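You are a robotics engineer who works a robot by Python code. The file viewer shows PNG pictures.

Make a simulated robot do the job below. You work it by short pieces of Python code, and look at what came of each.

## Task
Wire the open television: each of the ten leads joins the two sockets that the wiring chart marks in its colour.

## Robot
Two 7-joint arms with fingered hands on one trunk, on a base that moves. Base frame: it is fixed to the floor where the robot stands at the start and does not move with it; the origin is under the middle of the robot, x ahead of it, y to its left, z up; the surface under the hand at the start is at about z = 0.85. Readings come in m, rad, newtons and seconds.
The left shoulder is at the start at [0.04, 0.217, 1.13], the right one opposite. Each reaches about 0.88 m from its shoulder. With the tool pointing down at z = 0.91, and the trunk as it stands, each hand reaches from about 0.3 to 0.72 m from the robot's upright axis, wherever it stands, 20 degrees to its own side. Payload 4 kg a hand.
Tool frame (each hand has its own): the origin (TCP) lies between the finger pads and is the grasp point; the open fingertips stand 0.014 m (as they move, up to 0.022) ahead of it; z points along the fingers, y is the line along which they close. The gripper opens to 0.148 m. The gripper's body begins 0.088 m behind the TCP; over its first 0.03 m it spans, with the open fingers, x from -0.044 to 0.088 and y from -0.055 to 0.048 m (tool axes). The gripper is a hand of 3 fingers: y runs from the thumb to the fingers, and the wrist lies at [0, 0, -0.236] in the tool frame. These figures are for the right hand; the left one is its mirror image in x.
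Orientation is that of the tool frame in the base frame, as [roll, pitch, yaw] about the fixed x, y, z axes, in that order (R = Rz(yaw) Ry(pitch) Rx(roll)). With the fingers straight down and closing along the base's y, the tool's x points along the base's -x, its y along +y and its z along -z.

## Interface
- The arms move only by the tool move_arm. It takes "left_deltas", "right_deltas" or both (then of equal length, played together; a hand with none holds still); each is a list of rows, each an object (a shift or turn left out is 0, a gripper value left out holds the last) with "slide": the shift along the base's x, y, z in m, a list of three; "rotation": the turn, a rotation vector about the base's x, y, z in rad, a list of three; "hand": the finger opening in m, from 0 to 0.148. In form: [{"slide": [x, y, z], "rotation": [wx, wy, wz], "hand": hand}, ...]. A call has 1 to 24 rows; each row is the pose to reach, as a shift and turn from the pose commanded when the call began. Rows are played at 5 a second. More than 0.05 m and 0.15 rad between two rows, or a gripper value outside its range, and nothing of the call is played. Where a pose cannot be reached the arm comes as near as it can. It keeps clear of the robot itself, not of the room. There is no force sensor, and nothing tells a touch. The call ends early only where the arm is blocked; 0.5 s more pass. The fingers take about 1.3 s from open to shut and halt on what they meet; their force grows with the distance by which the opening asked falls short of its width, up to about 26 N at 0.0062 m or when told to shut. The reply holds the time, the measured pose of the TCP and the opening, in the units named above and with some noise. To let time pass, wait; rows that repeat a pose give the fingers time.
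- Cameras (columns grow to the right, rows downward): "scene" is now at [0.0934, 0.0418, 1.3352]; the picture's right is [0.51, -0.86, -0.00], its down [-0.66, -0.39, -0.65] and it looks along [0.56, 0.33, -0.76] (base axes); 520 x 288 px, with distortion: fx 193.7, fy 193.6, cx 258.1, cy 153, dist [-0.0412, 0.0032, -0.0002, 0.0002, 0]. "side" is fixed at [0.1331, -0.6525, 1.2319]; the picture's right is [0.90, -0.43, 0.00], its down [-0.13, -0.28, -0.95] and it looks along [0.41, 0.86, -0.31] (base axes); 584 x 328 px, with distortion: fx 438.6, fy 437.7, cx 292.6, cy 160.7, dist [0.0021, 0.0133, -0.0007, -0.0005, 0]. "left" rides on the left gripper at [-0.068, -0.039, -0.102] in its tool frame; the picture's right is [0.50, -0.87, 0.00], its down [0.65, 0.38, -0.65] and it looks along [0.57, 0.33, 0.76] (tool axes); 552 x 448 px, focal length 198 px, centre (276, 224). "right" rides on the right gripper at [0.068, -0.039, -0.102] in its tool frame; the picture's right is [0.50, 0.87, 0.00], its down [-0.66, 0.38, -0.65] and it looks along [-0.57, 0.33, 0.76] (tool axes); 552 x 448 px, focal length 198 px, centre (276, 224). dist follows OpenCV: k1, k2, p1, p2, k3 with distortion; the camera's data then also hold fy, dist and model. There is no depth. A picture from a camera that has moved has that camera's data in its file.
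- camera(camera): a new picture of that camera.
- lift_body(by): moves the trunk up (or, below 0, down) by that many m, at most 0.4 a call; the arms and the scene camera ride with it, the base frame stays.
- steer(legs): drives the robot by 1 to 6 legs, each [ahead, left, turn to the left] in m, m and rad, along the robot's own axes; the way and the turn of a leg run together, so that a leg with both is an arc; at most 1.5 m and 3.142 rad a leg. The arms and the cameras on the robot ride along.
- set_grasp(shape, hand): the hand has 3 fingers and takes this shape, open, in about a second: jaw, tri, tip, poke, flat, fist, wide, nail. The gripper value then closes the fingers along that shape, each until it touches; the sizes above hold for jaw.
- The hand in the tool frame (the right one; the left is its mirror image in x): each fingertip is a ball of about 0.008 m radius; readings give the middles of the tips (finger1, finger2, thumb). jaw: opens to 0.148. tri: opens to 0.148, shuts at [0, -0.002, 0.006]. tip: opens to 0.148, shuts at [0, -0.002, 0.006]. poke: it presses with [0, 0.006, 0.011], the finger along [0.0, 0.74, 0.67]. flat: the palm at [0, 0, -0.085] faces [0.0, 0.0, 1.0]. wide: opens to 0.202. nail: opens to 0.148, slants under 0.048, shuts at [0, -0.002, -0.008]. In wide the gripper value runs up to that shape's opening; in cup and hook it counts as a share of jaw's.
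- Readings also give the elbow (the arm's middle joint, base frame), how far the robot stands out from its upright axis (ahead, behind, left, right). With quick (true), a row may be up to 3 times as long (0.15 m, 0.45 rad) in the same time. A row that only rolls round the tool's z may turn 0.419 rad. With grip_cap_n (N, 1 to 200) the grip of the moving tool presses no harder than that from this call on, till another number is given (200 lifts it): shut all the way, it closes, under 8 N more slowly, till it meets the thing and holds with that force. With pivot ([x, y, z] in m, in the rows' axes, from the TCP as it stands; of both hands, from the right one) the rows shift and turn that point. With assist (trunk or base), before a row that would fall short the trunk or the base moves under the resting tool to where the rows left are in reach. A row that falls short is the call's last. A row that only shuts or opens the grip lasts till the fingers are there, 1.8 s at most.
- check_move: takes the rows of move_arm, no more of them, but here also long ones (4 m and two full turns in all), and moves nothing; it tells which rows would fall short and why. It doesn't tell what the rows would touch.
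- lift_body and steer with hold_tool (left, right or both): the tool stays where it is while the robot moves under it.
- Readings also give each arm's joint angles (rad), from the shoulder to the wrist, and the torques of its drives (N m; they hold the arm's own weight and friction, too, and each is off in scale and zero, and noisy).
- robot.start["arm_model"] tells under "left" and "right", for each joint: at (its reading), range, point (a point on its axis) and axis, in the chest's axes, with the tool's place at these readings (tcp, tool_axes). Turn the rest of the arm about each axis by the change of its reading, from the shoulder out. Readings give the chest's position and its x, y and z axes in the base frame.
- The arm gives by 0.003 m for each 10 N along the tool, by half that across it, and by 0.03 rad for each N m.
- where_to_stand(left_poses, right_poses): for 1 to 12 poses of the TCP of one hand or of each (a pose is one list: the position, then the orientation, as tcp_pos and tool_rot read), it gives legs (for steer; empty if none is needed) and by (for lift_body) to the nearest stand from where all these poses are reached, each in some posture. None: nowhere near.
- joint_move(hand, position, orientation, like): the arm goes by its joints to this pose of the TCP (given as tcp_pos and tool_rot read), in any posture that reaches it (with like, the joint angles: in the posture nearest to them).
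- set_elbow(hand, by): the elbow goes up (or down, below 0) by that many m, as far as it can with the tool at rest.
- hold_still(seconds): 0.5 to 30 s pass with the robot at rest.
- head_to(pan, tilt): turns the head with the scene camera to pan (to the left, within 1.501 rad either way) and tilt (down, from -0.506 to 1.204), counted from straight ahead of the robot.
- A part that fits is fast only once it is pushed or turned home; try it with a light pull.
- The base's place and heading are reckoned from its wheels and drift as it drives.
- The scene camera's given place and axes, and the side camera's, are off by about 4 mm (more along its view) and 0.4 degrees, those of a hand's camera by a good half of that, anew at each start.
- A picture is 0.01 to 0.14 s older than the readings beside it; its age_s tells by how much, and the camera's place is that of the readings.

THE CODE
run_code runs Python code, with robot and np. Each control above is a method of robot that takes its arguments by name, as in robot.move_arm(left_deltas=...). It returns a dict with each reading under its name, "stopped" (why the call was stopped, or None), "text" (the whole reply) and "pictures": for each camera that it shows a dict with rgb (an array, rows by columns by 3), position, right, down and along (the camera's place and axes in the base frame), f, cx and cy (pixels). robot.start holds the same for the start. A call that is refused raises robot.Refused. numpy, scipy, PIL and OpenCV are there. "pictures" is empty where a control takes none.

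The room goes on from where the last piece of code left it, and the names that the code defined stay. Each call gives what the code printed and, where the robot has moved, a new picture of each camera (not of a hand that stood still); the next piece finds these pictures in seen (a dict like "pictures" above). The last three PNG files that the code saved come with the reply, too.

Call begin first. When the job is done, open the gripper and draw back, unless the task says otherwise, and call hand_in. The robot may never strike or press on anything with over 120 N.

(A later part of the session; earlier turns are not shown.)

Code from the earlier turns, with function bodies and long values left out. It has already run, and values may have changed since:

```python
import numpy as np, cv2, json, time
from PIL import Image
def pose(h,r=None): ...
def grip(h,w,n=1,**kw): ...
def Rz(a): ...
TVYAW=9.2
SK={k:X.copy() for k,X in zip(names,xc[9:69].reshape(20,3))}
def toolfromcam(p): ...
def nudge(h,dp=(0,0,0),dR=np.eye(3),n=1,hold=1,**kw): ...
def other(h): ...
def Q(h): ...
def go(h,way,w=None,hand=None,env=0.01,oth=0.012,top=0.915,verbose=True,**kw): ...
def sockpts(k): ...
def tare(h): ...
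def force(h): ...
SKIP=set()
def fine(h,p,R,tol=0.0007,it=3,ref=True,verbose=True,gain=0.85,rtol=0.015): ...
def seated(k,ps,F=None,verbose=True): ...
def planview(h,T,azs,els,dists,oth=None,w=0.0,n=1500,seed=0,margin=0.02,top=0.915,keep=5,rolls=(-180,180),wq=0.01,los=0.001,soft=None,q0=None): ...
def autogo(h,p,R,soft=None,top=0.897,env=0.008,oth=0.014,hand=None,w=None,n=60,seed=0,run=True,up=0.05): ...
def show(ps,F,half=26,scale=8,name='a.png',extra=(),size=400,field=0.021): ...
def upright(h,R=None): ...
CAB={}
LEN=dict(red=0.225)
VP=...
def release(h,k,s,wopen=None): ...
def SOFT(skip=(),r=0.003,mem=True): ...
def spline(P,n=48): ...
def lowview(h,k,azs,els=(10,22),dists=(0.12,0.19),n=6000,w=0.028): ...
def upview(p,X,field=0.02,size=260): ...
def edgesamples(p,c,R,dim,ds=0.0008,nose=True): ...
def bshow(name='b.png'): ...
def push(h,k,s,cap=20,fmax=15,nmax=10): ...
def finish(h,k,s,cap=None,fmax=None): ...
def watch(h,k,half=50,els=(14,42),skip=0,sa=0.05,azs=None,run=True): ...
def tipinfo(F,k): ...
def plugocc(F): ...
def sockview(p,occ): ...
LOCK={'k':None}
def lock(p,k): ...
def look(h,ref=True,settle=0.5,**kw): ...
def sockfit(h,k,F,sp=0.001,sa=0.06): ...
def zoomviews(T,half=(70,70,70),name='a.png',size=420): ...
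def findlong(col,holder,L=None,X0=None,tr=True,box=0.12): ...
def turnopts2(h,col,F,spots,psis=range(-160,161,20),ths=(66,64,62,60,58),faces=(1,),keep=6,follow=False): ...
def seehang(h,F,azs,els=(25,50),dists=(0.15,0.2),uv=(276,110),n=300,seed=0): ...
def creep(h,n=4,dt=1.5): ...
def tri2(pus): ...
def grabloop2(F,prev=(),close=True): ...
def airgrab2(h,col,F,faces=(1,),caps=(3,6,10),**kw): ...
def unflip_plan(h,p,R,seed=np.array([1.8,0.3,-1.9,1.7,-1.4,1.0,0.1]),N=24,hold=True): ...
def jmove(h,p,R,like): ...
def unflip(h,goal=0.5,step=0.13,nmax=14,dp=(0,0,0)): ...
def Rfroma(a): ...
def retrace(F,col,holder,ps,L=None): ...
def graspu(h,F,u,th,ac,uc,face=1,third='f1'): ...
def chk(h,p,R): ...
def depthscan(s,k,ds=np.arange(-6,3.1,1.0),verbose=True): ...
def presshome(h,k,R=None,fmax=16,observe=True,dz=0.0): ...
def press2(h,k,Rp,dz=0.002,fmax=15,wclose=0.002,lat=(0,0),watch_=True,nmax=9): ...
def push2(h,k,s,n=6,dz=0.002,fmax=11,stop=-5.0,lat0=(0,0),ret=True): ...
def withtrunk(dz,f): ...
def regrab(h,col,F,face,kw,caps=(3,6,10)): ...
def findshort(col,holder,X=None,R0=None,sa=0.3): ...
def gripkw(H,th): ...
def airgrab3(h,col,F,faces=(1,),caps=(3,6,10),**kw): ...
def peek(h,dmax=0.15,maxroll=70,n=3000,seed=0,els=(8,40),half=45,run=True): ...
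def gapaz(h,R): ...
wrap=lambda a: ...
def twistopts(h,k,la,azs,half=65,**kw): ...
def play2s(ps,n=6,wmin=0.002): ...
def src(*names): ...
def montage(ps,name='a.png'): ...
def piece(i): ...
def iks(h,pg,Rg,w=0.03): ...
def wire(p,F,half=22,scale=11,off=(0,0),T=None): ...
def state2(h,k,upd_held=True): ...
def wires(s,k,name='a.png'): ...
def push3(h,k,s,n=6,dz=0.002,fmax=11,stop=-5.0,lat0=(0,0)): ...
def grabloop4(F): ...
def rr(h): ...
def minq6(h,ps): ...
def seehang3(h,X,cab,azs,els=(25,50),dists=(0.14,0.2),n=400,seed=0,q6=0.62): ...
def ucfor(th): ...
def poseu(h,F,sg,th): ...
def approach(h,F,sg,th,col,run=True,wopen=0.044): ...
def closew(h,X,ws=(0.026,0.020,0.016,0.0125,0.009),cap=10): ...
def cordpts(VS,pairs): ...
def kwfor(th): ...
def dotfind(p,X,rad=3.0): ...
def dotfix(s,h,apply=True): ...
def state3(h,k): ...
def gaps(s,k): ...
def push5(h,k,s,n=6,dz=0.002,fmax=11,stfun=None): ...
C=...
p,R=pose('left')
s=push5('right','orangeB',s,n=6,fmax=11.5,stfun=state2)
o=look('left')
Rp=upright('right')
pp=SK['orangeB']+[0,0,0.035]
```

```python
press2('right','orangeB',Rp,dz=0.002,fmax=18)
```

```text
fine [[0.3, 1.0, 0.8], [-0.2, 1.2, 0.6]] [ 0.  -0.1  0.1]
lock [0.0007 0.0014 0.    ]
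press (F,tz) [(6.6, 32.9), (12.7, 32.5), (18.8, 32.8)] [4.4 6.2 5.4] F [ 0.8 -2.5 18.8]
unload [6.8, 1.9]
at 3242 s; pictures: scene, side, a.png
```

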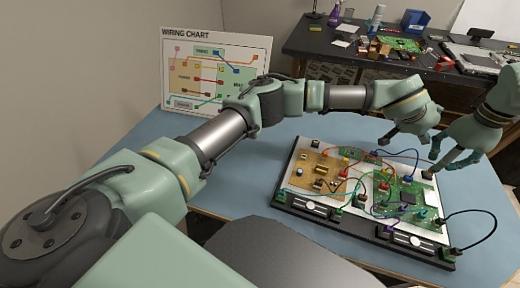

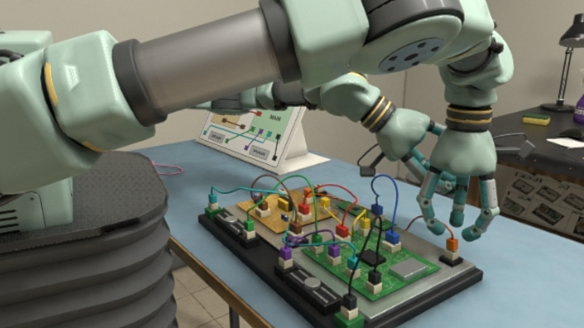

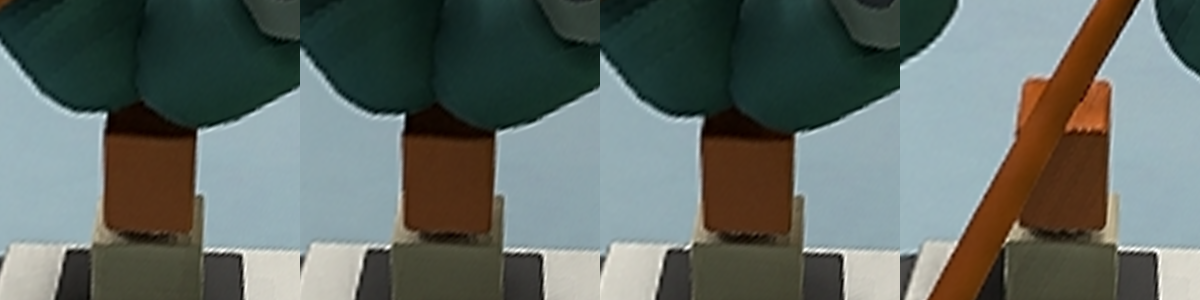

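```python
o=look('left'); v=look('right')
ims=[upview(o,SK['orangeB']+[0,0,0.008],0.016,480),upview(v,SK['orangeB']+[0,0,0.008],0.016,480)]
Image.fromarray(np.hstack(ims)).save('b.png')
F=seated('orangeB',[o,v]); show([o,v],F,extra=[(sockpts('orangeB'),(255,255,0))])
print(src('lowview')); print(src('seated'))
```

```text
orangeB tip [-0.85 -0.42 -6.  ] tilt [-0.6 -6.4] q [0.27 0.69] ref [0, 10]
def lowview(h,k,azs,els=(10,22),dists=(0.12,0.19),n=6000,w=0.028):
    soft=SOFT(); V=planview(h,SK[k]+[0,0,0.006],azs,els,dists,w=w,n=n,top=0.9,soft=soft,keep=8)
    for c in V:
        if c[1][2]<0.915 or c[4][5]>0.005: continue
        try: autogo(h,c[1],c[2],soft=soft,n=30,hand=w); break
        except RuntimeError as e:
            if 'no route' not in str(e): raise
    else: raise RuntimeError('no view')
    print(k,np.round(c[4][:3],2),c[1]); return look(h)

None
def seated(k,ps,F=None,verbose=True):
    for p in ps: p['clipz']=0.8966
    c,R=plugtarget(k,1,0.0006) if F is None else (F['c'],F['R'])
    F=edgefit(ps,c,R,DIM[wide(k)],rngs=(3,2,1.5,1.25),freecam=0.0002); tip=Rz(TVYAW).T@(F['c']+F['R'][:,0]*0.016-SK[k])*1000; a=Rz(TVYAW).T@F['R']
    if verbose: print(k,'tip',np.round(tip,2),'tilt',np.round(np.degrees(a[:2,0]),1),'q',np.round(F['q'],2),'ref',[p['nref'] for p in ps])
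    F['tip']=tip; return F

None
at 3243 s; pictures: scene, side, b.png, a.png
```

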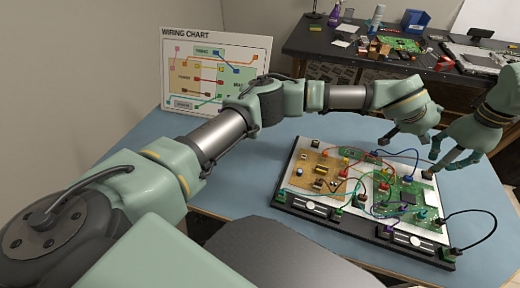

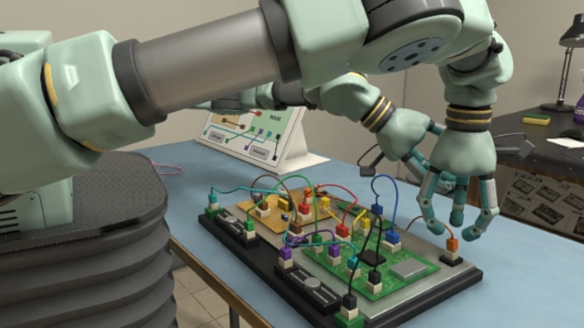

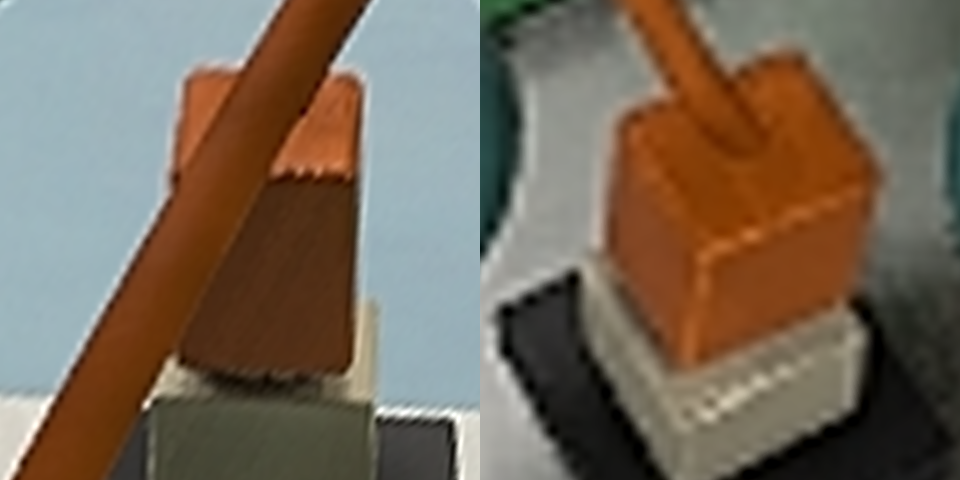

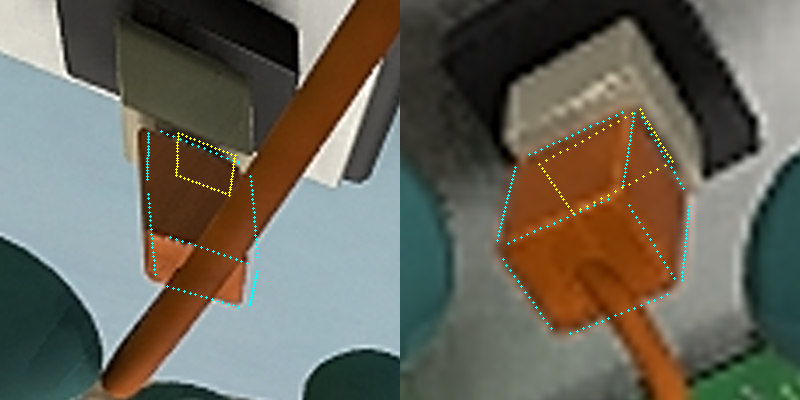

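```python
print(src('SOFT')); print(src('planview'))
print(CAB.keys(), np.round(CAB['orange'][::max(1,len(CAB['orange'])//10)],3))
p,R=pose('right'); go('right',[(p+[0,0,0.02],R),(p+[-0.01,-0.02,0.05],R)],top=0.896,env=-0.002,oth=0.008,step=0.012,verbose=False)
```

```text
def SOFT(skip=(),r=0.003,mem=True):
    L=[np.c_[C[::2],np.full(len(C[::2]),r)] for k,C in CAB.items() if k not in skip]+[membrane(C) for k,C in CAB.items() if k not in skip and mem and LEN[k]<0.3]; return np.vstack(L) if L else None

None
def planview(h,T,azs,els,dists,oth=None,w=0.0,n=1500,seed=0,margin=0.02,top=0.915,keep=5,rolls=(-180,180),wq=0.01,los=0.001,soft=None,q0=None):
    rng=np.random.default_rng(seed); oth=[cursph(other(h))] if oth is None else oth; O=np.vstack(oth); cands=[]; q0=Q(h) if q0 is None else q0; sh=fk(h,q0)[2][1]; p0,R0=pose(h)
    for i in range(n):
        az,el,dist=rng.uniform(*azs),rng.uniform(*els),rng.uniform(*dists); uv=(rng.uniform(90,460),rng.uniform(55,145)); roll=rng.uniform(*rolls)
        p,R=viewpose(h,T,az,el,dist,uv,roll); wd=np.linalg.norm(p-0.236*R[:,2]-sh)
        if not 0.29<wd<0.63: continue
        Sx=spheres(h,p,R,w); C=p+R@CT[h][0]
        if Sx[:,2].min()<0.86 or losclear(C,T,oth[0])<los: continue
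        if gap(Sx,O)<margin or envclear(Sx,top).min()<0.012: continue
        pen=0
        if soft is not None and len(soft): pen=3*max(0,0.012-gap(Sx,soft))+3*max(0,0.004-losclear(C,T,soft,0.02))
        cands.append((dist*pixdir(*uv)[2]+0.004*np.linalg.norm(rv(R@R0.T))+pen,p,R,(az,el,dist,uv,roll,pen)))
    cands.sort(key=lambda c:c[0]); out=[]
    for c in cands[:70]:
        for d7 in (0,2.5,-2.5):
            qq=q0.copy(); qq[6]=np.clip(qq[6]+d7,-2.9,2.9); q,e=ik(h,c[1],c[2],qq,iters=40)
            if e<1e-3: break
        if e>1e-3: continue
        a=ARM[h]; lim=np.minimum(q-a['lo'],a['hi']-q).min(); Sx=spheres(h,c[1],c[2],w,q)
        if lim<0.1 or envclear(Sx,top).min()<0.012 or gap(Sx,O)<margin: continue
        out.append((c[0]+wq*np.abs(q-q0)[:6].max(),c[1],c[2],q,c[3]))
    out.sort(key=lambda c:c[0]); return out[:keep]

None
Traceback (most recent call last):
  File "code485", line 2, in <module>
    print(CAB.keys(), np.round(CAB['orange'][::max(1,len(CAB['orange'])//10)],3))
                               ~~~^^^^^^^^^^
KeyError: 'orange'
at 3243 s; pictures: none, as the robot has not moved
```

```python
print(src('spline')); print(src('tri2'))
p,R=pose('right'); go('right',[(p+[0,0,0.02],R),(p+[-0.015,-0.02,0.05],R)],top=0.896,env=-0.002,oth=0.008,step=0.012,verbose=False)
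print(np.round(C[::max(1,len(C)//10)],3))
print(SK['orangeA'],SK['orangeB'])
```

```text
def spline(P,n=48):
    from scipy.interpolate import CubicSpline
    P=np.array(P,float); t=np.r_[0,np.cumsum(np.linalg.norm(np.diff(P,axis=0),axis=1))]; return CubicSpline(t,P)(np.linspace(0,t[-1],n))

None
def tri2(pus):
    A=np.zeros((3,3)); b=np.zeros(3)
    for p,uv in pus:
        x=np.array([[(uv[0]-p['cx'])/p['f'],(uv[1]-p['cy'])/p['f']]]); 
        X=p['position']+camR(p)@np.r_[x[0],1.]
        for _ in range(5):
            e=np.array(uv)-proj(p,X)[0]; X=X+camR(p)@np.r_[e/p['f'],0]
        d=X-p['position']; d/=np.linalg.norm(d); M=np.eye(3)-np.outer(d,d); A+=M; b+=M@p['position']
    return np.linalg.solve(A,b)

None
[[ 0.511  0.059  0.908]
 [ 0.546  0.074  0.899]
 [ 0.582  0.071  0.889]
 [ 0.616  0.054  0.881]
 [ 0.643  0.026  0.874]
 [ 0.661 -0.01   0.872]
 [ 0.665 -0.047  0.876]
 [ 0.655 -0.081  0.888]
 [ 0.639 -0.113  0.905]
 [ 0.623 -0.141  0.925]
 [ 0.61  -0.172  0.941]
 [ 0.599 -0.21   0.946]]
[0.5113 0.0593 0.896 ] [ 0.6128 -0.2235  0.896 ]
at 3245 s; pictures: scene, right, side
```

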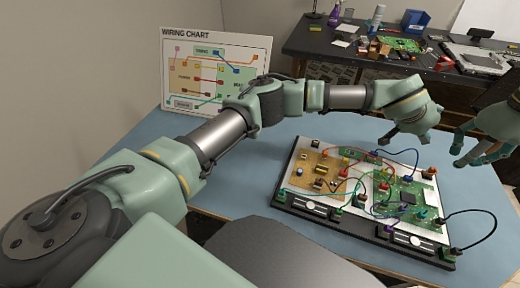

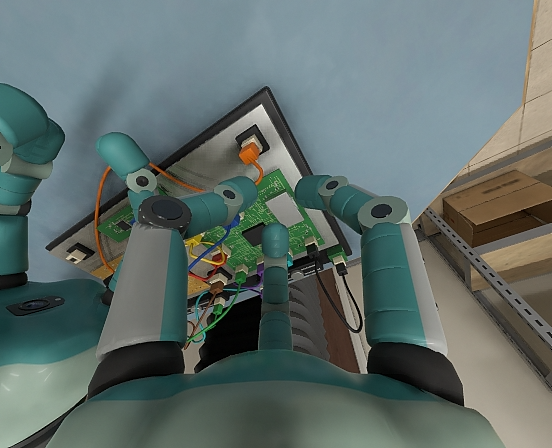

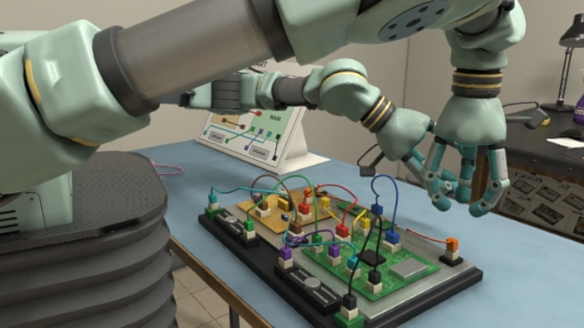

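```python
CAB['orange']=spline([(0.511,0.059,0.908),(0.546,0.074,0.899),(0.582,0.071,0.889),(0.616,0.054,0.881),(0.643,0.026,0.874),(0.661,-0.01,0.872),(0.665,-0.047,0.876),(0.655,-0.085,0.886),(0.635,-0.125,0.902),(0.615,-0.165,0.917),(0.603,-0.205,0.922),(0.612,-0.2235,0.913)])
LOCK['k']=None
soft=SOFT()
for azs in [(-130,-60),(170,230),(-20,30)]:
    V=planview('right',SK['orangeB']+[0,0,0.006],azs,(5,18),(0.11,0.19),w=0.028,n=5000,top=0.9,soft=soft,keep=4)
    print(azs,[(np.round(c[4][:3],2).tolist(),np.round(c[1],3).tolist(),round(c[4][5],3),np.round(c[3],1).tolist()) for c in V[:3]])
```

```text
(-130, -60) [([-105.23, 17.83, 0.12], [0.521, -0.22, 0.94], 0, [1.7, 0.8, -2.0, 1.1, -1.0, 1.8, -0.5]), ([-95.2, 7.77, 0.11], [0.53, -0.233, 0.941], 0, [1.6, 0.7, -2.0, 0.9, -0.9, 2.1, -0.9]), ([-63.23, 15.74, 0.11], [0.614, -0.221, 1.0], 0, [1.3, 0.7, -1.6, 0.8, -0.4, 1.8, -1.1])]
(170, 230) [([226.87, 13.4, 0.11], [0.66, -0.285, 0.958], 0, [1.0, 1.0, -1.0, 1.9, -2.8, 0.8, 2.8]), ([229.0, 17.5, 0.11], [0.632, -0.225, 0.987], 0, [1.1, 0.8, -1.3, 0.9, -0.4, 1.5, 0.9]), ([223.99, 8.83, 0.11], [0.604, -0.221, 0.99], 0, [1.1, 0.8, -1.3, 1.0, -0.4, 1.5, 0.6])]
(-20, 30) []
at 3245 s; pictures: none, as the robot has not moved
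```

```python
v=lowview('right','orangeB',(-90,-60),els=(5,14),dists=(0.10,0.14))
o=look('left')
ims=[upview(o,SK['orangeB']+[0,0,0.008],0.016,480),upview(v,SK['orangeB']+[0,0,0.008],0.016,480)]
Image.fromarray(np.hstack(ims)).save('b.png')
F=seated('orangeB',[o,v]); show([o,v],F,extra=[(sockpts('orangeB'),(255,255,0))])
```

```text
autogo right try 0 env 0.036 oth 0.022 [ 1.43  0.72 -1.59  0.9  -0.67  1.2   0.31] 16
orangeB [-74.    12.73   0.1 ] [ 0.6894 -0.2087  0.963 ]
orangeB tip [-0.42 -1.81 -7.12] tilt [2.1 1.6] q [0.4  0.46] ref [0, 0]
at 3250 s; pictures: scene, right, side, b.png, a.png
```

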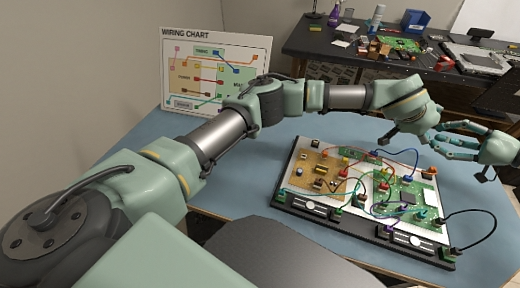

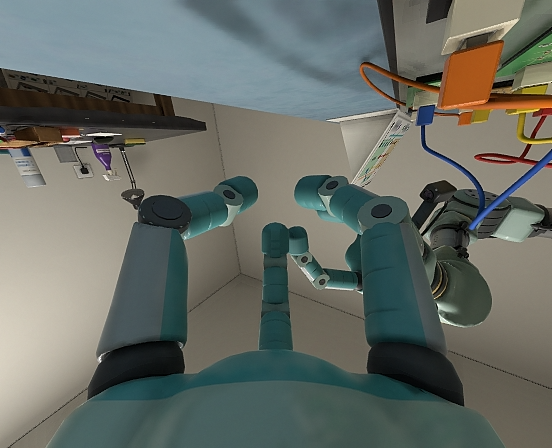

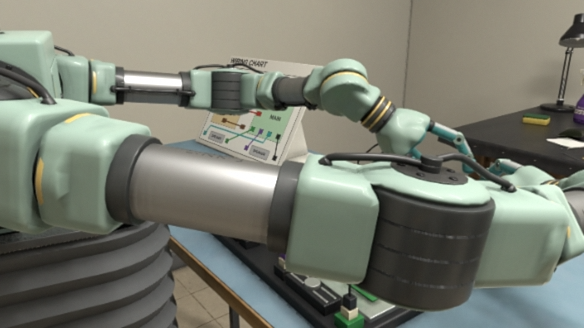

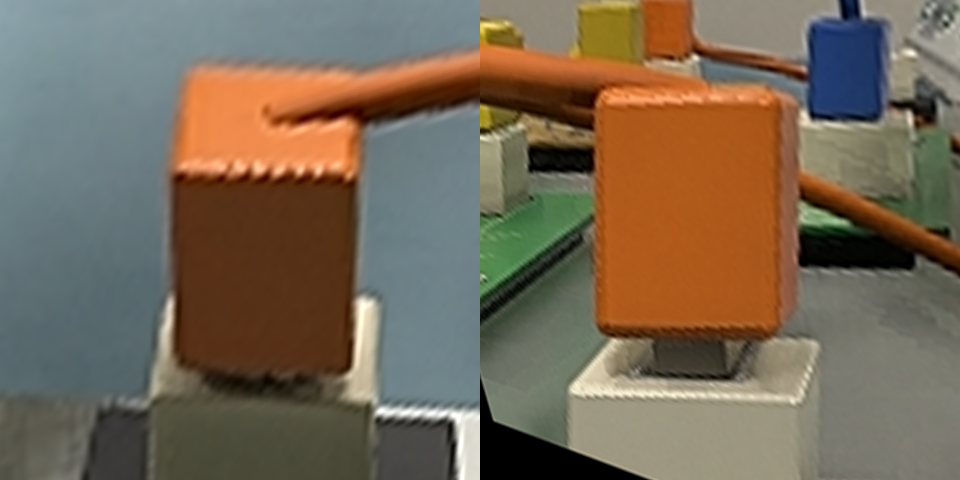

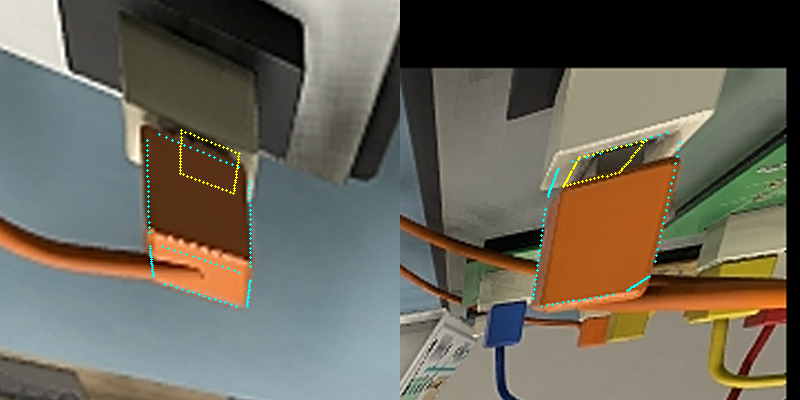

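```python
def press3(h,k,Rp,dz=0.002,fmax=16,lat=(0,0),drag=(0,0),wclose=0.002,nmax=9):
    o=other(h); T=lambda a:Rz(TVYAW)@np.array([a[0],a[1],0]); pp=SK[k]+[0,0,0.031+dz]+T(lat); ims=[]
    snap=lambda:ims.append(upview(look(o,settle=0),SK[k]+[0,0,0.010],0.016,240))
    SKIP.add(k)
    try: go(h,[(pp+[0,0,0.002],Rp)],top=0.896,env=-0.002,oth=0.005,verbose=False,step=0.012,rstep=0.08)
    finally: SKIP.discard(k)
    fine(h,pp,Rp,it=2,verbose=False); grip(h,wclose,grip_cap_n=26); v=fine(h,pp,Rp,it=1,tol=0.0009); print('lock',v.get('lock')); tare(h); log=[]; snap(); dr=False
    def rd():
        v=look(h,settle=0); F=force(h); log.append((np.round(Rz(TVYAW).T@F,1).tolist(),np.round(Rz(TVYAW).T@(toolfromcam(v)[0]-SK[k])*1000,1).tolist())); return F[2]
    for i in range(nmax):
        nudge(h,[0,0,-0.002],n=2,hold=2); Fz=rd()
        if Fz>5 and not dr:
            dr=True; snap(); nudge(h,T(drag),n=2,hold=2); Fz=rd(); snap()
        if Fz>fmax: break
    snap(); print(*log,sep='\n'); ul=[]
    nudge(h,[0,0,0.0003*Fz],n=2,hold=2)
    for i in range(5):
        Fz=force(h)[2]; ul.append(round(float(Fz),1))
        if Fz<2.0: break
        nudge(h,[0,0,0.0015],hold=2)
    grip(h,0.028); nudge(h,[0,0,0.012],n=3,hold=1); print('unload',ul); snap()
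    Image.fromarray(np.hstack(ims)).save('a.png')
soft=SOFT()
autogo('right',SK['orangeB']+[0,0,0.06],Rp,soft=soft,hand=0.028)
LOCK['k']='orangeB'
v=look('right'); print(v.get('lock'))
```

```text
autogo right try 0 env 0.028 oth 0.014 [ 1.96  0.43 -2.17  1.18 -1.54  1.59 -0.57] 16
[0.0008 0.0002 0.0004]
at 3254 s; pictures: scene, right, side
```

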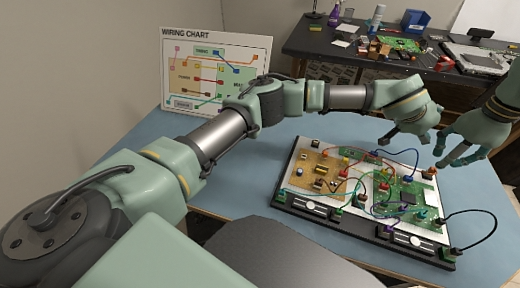

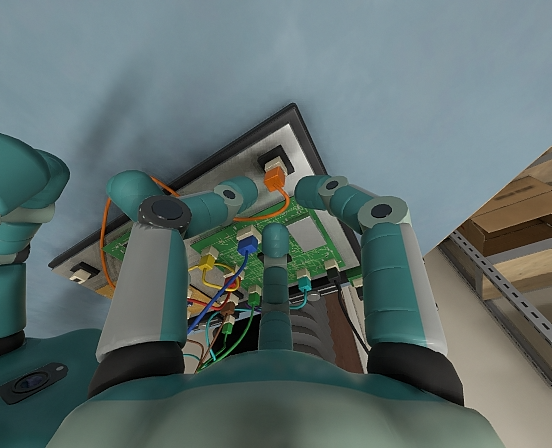

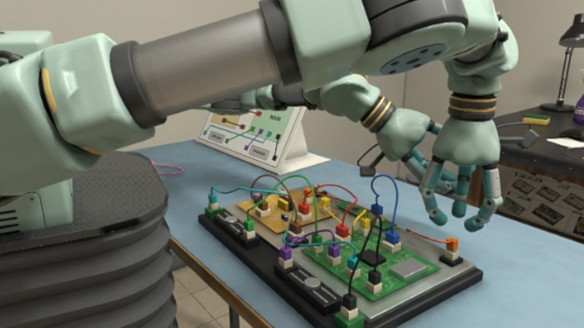

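```python
press3('right','orangeB',Rp,dz=0.004,fmax=15,lat=(0,0.0),drag=(0,-0.003))
```

```text
fine [[0.4, 0.6, -0.1]] [ 0.2 -0.1 -0.1]
lock [0.0011 0.0006 0.0001]
([-0.2, 0.2, 2.3], [-0.7, -0.6, 33.6])
([0.4, -0.5, 6.8], [-0.5, -0.5, 33.9])
([-0.4, 0.9, 6.9], [-0.9, -2.4, 33.4])
([-1.2, 0.5, 10.8], [-1.1, -2.1, 31.9])
([-1.6, -0.2, 12.7], [-0.9, -2.0, 31.2])
([-1.6, -0.3, 16.8], [-0.9, -1.7, 30.7])
unload [4.4, 1.5]
at 3268 s; pictures: scene, right, side, a.png
```

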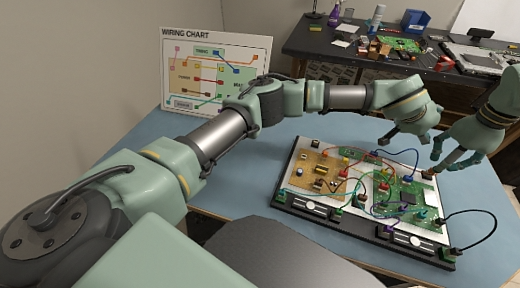

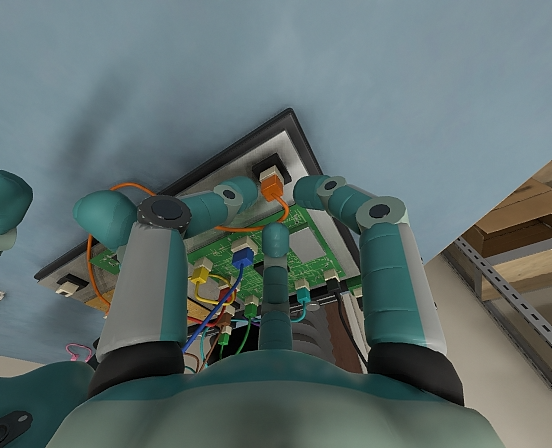

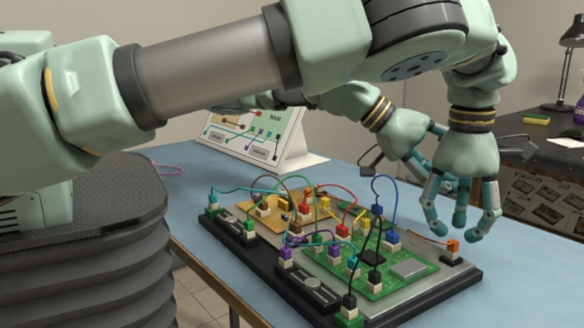

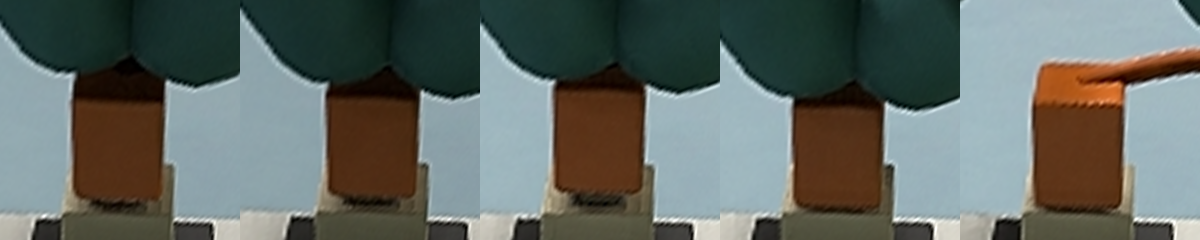

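```python
p,R=pose('right'); go('right',[(p+[0,0,0.02],R),(p+[-0.01,-0.015,0.04],R)],top=0.896,env=-0.002,oth=0.008,step=0.012,verbose=False)
LOCK['k']=None
v=lowview('right','orangeB',(-90,-60),els=(5,14),dists=(0.10,0.14))
o=look('left')
ims=[upview(o,SK['orangeB']+[0,0,0.008],0.016,480),upview(v,SK['orangeB']+[0,0,0.008],0.016,480)]
Image.fromarray(np.hstack(ims)).save('b.png')
```

```text
autogo right try 0 env 0.035 oth 0.021 [ 1.42  0.72 -1.56  0.89 -0.69  1.21  0.32] 16
orangeB [-74.    12.73   0.1 ] [ 0.6894 -0.2087  0.963 ]
at 3274 s; pictures: scene, right, side, b.png
```

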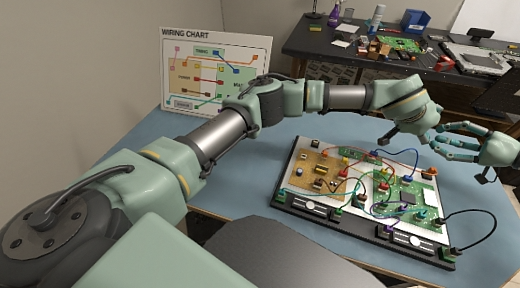

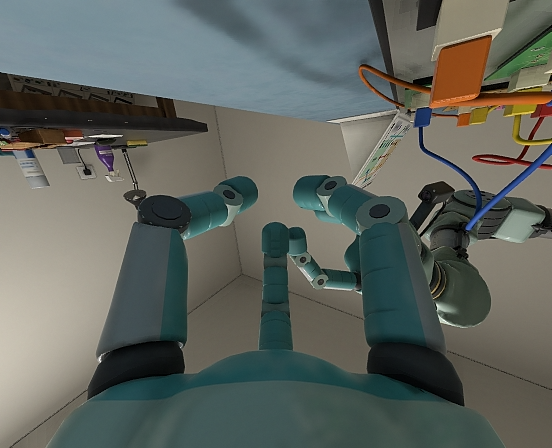

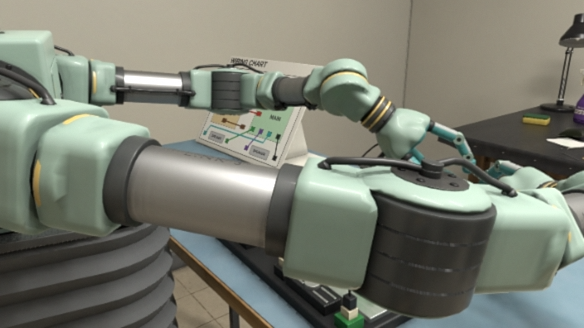

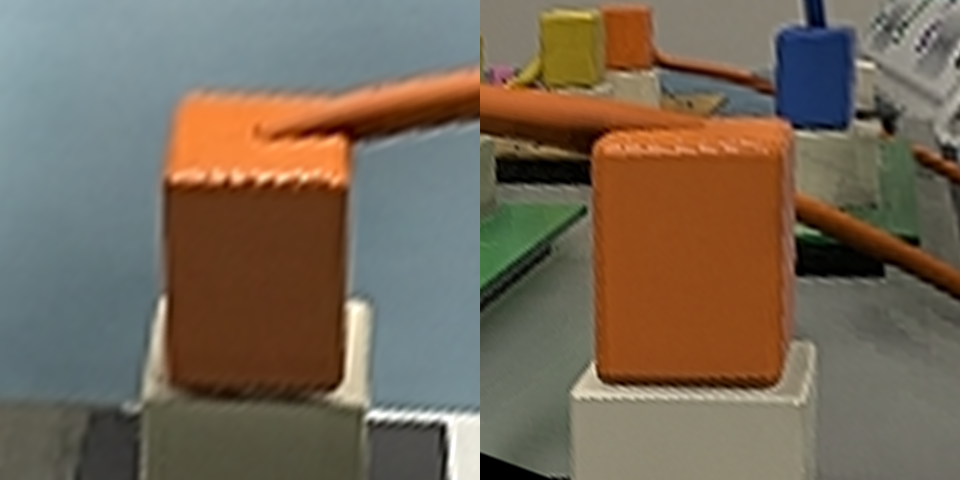

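```python
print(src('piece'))
hits=[]
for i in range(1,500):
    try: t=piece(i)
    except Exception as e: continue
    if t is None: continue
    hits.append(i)
print(len(hits),hits[-5:])
```

```text
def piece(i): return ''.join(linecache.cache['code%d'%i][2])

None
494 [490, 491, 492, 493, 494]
at 3274 s; pictures: none, as the robot has not moved
```

```python
print(LEN)
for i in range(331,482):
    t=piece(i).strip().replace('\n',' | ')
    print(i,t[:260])
```

```text
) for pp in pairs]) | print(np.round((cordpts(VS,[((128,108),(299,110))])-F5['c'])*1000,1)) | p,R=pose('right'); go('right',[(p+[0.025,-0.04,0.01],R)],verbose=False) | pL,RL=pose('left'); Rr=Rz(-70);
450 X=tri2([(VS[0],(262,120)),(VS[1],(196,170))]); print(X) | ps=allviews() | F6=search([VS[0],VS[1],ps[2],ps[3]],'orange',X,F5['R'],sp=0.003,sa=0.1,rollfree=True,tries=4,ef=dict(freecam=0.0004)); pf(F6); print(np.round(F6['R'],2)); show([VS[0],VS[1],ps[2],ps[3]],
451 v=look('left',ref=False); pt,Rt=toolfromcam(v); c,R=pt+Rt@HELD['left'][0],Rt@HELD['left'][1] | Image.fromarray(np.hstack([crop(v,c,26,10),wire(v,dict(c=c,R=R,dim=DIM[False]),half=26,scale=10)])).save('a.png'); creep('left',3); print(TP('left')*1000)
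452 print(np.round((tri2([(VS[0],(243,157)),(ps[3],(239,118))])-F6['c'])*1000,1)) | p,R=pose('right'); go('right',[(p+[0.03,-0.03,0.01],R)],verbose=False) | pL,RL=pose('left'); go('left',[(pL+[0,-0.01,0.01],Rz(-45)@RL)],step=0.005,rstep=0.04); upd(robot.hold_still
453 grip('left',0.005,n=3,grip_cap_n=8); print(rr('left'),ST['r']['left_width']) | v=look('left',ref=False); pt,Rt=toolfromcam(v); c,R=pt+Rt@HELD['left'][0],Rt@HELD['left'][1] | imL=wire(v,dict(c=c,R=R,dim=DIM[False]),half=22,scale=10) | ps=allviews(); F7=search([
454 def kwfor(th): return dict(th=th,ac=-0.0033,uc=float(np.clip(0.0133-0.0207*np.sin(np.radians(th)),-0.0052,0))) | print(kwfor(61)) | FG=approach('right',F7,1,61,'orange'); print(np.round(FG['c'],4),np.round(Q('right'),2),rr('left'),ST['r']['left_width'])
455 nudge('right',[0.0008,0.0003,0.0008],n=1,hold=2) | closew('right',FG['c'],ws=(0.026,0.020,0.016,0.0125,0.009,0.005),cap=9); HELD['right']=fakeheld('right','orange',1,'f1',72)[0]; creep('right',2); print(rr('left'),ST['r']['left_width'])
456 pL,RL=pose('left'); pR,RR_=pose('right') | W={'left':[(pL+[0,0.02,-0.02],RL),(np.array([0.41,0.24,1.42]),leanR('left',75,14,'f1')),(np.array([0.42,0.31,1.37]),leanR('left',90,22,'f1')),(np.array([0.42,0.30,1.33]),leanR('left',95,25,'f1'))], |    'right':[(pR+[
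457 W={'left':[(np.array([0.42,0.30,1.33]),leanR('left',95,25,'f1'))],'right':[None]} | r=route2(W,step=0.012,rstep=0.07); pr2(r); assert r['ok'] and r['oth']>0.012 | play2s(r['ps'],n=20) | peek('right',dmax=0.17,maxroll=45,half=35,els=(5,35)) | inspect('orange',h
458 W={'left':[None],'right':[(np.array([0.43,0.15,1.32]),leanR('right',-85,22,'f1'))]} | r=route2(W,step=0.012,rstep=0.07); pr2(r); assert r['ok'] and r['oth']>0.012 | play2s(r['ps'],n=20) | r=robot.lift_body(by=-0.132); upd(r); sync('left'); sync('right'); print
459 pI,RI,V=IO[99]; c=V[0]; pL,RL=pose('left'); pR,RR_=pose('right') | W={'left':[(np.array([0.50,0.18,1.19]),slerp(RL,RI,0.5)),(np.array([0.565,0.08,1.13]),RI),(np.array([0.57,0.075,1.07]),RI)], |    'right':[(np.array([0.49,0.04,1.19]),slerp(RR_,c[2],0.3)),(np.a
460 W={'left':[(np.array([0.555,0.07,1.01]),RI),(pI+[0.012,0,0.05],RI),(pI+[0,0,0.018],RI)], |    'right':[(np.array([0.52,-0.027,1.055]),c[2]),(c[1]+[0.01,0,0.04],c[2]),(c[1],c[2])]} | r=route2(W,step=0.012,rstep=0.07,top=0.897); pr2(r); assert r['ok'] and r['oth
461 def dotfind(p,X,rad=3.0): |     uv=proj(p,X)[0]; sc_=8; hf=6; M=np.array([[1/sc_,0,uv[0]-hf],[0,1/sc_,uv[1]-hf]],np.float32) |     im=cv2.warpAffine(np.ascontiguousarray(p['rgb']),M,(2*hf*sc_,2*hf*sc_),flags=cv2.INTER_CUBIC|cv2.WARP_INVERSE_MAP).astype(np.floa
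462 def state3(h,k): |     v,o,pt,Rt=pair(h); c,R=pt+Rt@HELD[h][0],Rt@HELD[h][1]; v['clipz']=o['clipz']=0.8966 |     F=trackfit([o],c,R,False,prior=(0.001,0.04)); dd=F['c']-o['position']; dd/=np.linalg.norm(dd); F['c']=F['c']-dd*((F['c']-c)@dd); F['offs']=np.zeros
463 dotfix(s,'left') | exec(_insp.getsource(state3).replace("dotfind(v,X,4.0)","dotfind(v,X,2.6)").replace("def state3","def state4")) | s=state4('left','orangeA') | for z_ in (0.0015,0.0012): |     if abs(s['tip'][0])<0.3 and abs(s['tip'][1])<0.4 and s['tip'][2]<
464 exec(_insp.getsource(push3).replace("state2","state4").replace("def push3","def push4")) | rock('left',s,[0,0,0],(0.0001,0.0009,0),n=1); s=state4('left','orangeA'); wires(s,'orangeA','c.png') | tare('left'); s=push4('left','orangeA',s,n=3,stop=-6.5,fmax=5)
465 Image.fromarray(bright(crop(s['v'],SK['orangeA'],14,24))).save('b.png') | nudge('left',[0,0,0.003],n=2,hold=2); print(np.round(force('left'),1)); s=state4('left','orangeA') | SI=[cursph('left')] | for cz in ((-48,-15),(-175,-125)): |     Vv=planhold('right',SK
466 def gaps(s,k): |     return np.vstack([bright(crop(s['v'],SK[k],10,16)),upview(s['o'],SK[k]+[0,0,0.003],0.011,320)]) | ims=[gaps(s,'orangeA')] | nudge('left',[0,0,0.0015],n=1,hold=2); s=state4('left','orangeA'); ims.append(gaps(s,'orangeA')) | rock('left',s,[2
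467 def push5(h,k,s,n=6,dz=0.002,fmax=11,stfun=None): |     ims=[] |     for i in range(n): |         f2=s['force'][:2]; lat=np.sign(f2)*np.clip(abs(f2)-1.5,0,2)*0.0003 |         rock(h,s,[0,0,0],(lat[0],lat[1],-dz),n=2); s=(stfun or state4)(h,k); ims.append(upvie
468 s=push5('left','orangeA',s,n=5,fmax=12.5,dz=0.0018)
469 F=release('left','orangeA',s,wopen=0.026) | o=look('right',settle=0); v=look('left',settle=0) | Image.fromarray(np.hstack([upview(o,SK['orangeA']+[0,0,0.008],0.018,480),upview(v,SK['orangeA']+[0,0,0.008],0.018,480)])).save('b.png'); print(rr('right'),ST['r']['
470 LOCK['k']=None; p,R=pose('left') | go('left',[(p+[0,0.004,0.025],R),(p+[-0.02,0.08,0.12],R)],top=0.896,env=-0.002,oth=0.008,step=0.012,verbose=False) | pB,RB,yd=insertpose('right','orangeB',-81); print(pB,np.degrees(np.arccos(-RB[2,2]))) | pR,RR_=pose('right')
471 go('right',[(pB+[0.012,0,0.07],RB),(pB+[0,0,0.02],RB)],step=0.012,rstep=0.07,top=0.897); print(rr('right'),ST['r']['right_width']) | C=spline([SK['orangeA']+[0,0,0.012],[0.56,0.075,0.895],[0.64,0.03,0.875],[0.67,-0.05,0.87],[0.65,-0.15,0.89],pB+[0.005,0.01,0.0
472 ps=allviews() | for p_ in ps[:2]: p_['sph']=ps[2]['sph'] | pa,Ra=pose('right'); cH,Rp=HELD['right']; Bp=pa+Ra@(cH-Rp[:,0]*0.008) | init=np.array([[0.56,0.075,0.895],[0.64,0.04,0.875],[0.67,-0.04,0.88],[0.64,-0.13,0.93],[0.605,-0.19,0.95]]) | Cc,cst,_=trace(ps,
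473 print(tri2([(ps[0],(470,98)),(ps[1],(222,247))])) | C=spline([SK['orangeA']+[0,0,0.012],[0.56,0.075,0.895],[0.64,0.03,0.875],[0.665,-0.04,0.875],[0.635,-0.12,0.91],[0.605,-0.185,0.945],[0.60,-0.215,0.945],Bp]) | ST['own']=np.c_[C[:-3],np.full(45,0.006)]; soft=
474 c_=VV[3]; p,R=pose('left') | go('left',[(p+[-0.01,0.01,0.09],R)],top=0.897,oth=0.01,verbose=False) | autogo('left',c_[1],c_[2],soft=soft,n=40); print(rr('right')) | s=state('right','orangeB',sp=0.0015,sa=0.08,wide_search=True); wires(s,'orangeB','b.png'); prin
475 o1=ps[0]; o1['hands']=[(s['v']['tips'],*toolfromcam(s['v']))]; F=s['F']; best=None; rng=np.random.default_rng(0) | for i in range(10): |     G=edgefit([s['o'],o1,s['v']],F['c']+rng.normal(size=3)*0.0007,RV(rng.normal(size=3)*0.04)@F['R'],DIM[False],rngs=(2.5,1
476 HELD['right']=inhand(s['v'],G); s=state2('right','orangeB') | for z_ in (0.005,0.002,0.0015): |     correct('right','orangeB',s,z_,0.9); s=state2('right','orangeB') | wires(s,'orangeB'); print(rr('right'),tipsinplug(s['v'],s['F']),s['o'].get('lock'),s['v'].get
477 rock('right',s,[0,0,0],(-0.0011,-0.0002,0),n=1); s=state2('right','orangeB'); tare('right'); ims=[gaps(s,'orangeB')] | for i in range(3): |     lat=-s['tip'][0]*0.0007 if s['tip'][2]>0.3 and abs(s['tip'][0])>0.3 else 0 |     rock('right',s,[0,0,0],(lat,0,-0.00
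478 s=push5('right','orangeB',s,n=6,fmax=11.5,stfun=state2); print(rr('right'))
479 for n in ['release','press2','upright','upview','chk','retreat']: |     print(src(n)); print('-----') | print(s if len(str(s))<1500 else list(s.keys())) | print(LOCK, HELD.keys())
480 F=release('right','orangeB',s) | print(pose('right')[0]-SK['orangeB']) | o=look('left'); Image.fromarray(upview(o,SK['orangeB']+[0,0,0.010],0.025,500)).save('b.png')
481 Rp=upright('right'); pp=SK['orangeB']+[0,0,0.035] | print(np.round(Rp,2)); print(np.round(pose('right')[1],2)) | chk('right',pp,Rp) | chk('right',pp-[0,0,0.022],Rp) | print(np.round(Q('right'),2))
at 3274 s; pictures: none, as the robot has not moved
```

```python
print(LEN)
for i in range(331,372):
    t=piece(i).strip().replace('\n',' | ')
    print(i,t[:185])
```

```text
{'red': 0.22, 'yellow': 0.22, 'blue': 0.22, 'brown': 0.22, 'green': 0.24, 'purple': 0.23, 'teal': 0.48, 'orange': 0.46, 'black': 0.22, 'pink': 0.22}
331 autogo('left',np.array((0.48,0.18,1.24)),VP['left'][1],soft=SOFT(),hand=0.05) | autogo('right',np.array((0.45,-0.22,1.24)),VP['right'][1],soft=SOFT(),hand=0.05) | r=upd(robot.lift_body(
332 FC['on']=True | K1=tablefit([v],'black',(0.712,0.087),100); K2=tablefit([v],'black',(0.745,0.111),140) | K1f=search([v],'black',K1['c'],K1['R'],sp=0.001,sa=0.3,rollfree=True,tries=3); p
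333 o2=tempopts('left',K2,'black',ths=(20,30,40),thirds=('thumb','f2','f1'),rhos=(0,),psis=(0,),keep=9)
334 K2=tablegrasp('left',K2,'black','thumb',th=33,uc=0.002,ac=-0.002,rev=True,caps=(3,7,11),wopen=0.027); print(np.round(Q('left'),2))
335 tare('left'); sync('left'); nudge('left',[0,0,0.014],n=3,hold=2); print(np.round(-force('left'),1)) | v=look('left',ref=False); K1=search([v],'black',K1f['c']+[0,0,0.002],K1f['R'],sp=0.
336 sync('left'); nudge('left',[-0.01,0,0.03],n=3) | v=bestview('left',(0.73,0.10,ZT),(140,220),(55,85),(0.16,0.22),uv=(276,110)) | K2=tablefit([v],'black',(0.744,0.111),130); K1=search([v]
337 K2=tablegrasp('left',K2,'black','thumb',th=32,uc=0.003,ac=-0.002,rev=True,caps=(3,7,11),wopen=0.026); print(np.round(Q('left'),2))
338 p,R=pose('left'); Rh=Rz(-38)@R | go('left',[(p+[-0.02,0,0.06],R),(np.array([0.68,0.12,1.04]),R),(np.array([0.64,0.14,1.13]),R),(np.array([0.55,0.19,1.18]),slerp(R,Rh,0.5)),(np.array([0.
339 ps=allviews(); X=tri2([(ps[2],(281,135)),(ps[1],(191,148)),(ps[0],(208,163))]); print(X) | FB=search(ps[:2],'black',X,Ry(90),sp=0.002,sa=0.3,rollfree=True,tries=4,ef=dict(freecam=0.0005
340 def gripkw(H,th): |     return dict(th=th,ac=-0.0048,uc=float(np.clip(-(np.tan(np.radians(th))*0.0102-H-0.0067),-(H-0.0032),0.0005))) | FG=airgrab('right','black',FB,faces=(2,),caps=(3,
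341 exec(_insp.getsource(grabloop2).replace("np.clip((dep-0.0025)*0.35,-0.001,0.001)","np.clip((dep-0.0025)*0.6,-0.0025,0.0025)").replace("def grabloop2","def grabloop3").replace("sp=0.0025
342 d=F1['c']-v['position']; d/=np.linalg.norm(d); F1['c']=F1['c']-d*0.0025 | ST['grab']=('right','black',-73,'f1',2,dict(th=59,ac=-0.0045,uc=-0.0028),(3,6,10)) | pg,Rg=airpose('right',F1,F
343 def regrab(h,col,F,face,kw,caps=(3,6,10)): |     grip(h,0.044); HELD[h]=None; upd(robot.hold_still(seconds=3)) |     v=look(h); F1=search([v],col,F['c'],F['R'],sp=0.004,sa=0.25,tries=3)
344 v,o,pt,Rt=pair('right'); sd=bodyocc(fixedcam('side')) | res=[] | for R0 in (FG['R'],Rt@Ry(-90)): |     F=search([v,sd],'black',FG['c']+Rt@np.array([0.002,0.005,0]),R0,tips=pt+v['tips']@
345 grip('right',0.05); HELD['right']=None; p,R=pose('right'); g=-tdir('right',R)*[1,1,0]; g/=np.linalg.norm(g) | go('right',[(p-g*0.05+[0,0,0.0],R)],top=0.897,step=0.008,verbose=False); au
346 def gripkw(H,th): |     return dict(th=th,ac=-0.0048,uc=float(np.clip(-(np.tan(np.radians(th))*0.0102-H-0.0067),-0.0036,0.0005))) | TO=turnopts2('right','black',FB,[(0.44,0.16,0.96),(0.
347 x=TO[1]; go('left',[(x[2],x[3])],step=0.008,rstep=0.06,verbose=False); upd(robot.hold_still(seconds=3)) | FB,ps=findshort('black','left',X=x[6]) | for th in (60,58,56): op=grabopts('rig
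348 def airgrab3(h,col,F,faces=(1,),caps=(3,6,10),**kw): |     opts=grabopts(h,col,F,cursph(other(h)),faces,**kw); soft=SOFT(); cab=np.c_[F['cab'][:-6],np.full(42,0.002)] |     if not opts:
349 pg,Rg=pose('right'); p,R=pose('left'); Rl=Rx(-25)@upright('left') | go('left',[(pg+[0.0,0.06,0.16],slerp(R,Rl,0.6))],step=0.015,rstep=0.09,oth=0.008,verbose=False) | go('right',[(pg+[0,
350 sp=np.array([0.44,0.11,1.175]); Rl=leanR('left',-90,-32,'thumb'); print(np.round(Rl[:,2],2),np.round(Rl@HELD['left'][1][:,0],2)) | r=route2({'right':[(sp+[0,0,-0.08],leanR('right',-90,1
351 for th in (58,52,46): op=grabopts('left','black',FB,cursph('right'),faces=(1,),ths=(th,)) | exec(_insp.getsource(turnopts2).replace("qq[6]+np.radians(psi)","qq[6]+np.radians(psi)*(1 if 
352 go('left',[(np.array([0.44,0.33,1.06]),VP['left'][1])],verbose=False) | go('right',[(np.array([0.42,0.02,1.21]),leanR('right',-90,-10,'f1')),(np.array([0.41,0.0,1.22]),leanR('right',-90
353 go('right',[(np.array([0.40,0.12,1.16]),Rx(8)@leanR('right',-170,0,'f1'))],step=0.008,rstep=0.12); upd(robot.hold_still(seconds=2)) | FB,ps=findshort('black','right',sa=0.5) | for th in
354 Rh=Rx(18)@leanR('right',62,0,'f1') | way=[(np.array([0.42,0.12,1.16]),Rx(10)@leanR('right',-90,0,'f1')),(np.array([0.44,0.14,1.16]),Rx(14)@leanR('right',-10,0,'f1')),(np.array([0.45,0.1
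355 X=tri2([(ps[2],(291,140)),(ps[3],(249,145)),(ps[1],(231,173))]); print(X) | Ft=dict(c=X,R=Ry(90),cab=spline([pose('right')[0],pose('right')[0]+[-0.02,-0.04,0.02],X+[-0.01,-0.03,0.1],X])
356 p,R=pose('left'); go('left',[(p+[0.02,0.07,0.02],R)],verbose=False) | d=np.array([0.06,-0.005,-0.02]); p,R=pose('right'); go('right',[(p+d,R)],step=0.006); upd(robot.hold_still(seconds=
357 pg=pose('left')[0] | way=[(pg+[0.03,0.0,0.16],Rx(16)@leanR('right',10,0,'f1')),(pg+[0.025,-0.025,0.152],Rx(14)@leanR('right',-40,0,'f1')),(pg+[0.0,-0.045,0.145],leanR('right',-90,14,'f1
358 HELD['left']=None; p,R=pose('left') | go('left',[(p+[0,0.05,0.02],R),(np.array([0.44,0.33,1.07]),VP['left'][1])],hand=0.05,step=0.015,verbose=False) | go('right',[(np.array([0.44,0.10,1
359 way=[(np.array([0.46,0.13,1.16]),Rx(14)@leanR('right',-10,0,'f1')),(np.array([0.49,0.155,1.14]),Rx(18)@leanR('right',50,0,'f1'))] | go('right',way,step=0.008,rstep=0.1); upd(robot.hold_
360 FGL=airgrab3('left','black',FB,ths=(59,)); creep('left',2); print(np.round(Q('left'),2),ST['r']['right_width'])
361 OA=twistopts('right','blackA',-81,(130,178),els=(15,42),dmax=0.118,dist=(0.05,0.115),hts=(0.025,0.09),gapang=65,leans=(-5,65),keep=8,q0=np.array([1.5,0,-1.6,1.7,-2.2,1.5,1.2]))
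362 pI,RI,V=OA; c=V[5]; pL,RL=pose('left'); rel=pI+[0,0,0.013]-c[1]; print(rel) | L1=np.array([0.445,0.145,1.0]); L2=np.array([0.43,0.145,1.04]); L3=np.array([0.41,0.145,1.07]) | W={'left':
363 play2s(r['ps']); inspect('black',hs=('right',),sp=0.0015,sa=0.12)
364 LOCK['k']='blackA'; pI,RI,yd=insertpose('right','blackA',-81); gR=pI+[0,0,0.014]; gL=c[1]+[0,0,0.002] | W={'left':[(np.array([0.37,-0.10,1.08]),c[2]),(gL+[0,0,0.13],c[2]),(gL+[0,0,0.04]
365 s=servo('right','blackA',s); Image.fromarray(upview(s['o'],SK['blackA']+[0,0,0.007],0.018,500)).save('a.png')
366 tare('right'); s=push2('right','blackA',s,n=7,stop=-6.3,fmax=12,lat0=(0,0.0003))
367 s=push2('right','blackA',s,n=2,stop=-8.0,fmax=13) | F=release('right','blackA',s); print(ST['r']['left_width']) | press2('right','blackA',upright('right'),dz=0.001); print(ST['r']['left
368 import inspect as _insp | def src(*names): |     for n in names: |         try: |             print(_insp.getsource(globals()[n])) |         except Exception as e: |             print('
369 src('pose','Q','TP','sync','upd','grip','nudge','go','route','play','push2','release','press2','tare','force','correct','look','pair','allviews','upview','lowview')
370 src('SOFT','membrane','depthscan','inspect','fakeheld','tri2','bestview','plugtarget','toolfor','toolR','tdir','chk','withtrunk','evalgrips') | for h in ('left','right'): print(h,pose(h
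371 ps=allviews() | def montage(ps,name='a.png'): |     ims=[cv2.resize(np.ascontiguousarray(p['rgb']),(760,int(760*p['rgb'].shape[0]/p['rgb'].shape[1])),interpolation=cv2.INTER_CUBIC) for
at 3274 s; pictures: none, as the robot has not moved
```

```python
soft=SOFT()
p,R=pose('right'); print(p,np.round(Q('right'),2))
autogo('right',np.array((0.50,-0.30,1.14)),VP['right'][1],soft=soft,hand=0.05)
p,R=pose('left'); go('left',[(p+[0.005,0.0,0.05],R)],top=0.897,oth=0.01,verbose=False,step=0.012)
autogo('left',np.array((0.48,0.18,1.16)),VP['left'][1],soft=soft,hand=0.05)
print(np.round(Q('left'),2),np.round(Q('right'),2))
```

```text
[ 0.6881 -0.2109  0.9609] [ 1.4   0.72 -1.54  0.89 -0.72  1.21  0.33]
autogo right try 0 env 0.039 oth 0.026 [ 2.16  0.92 -1.84  1.32 -1.47  2.05 -0.81] 13
autogo left try 0 env 0.116 oth 0.059 [ 2.01  0.86 -1.47  1.62 -1.53  1.86 -0.12] 14
[ 2.    0.84 -1.46  1.6  -1.54  1.88 -0.13] [ 2.17  0.91 -1.87  1.3  -1.45  2.05 -0.83]
at 3283 s; pictures: scene, right, left, side
```

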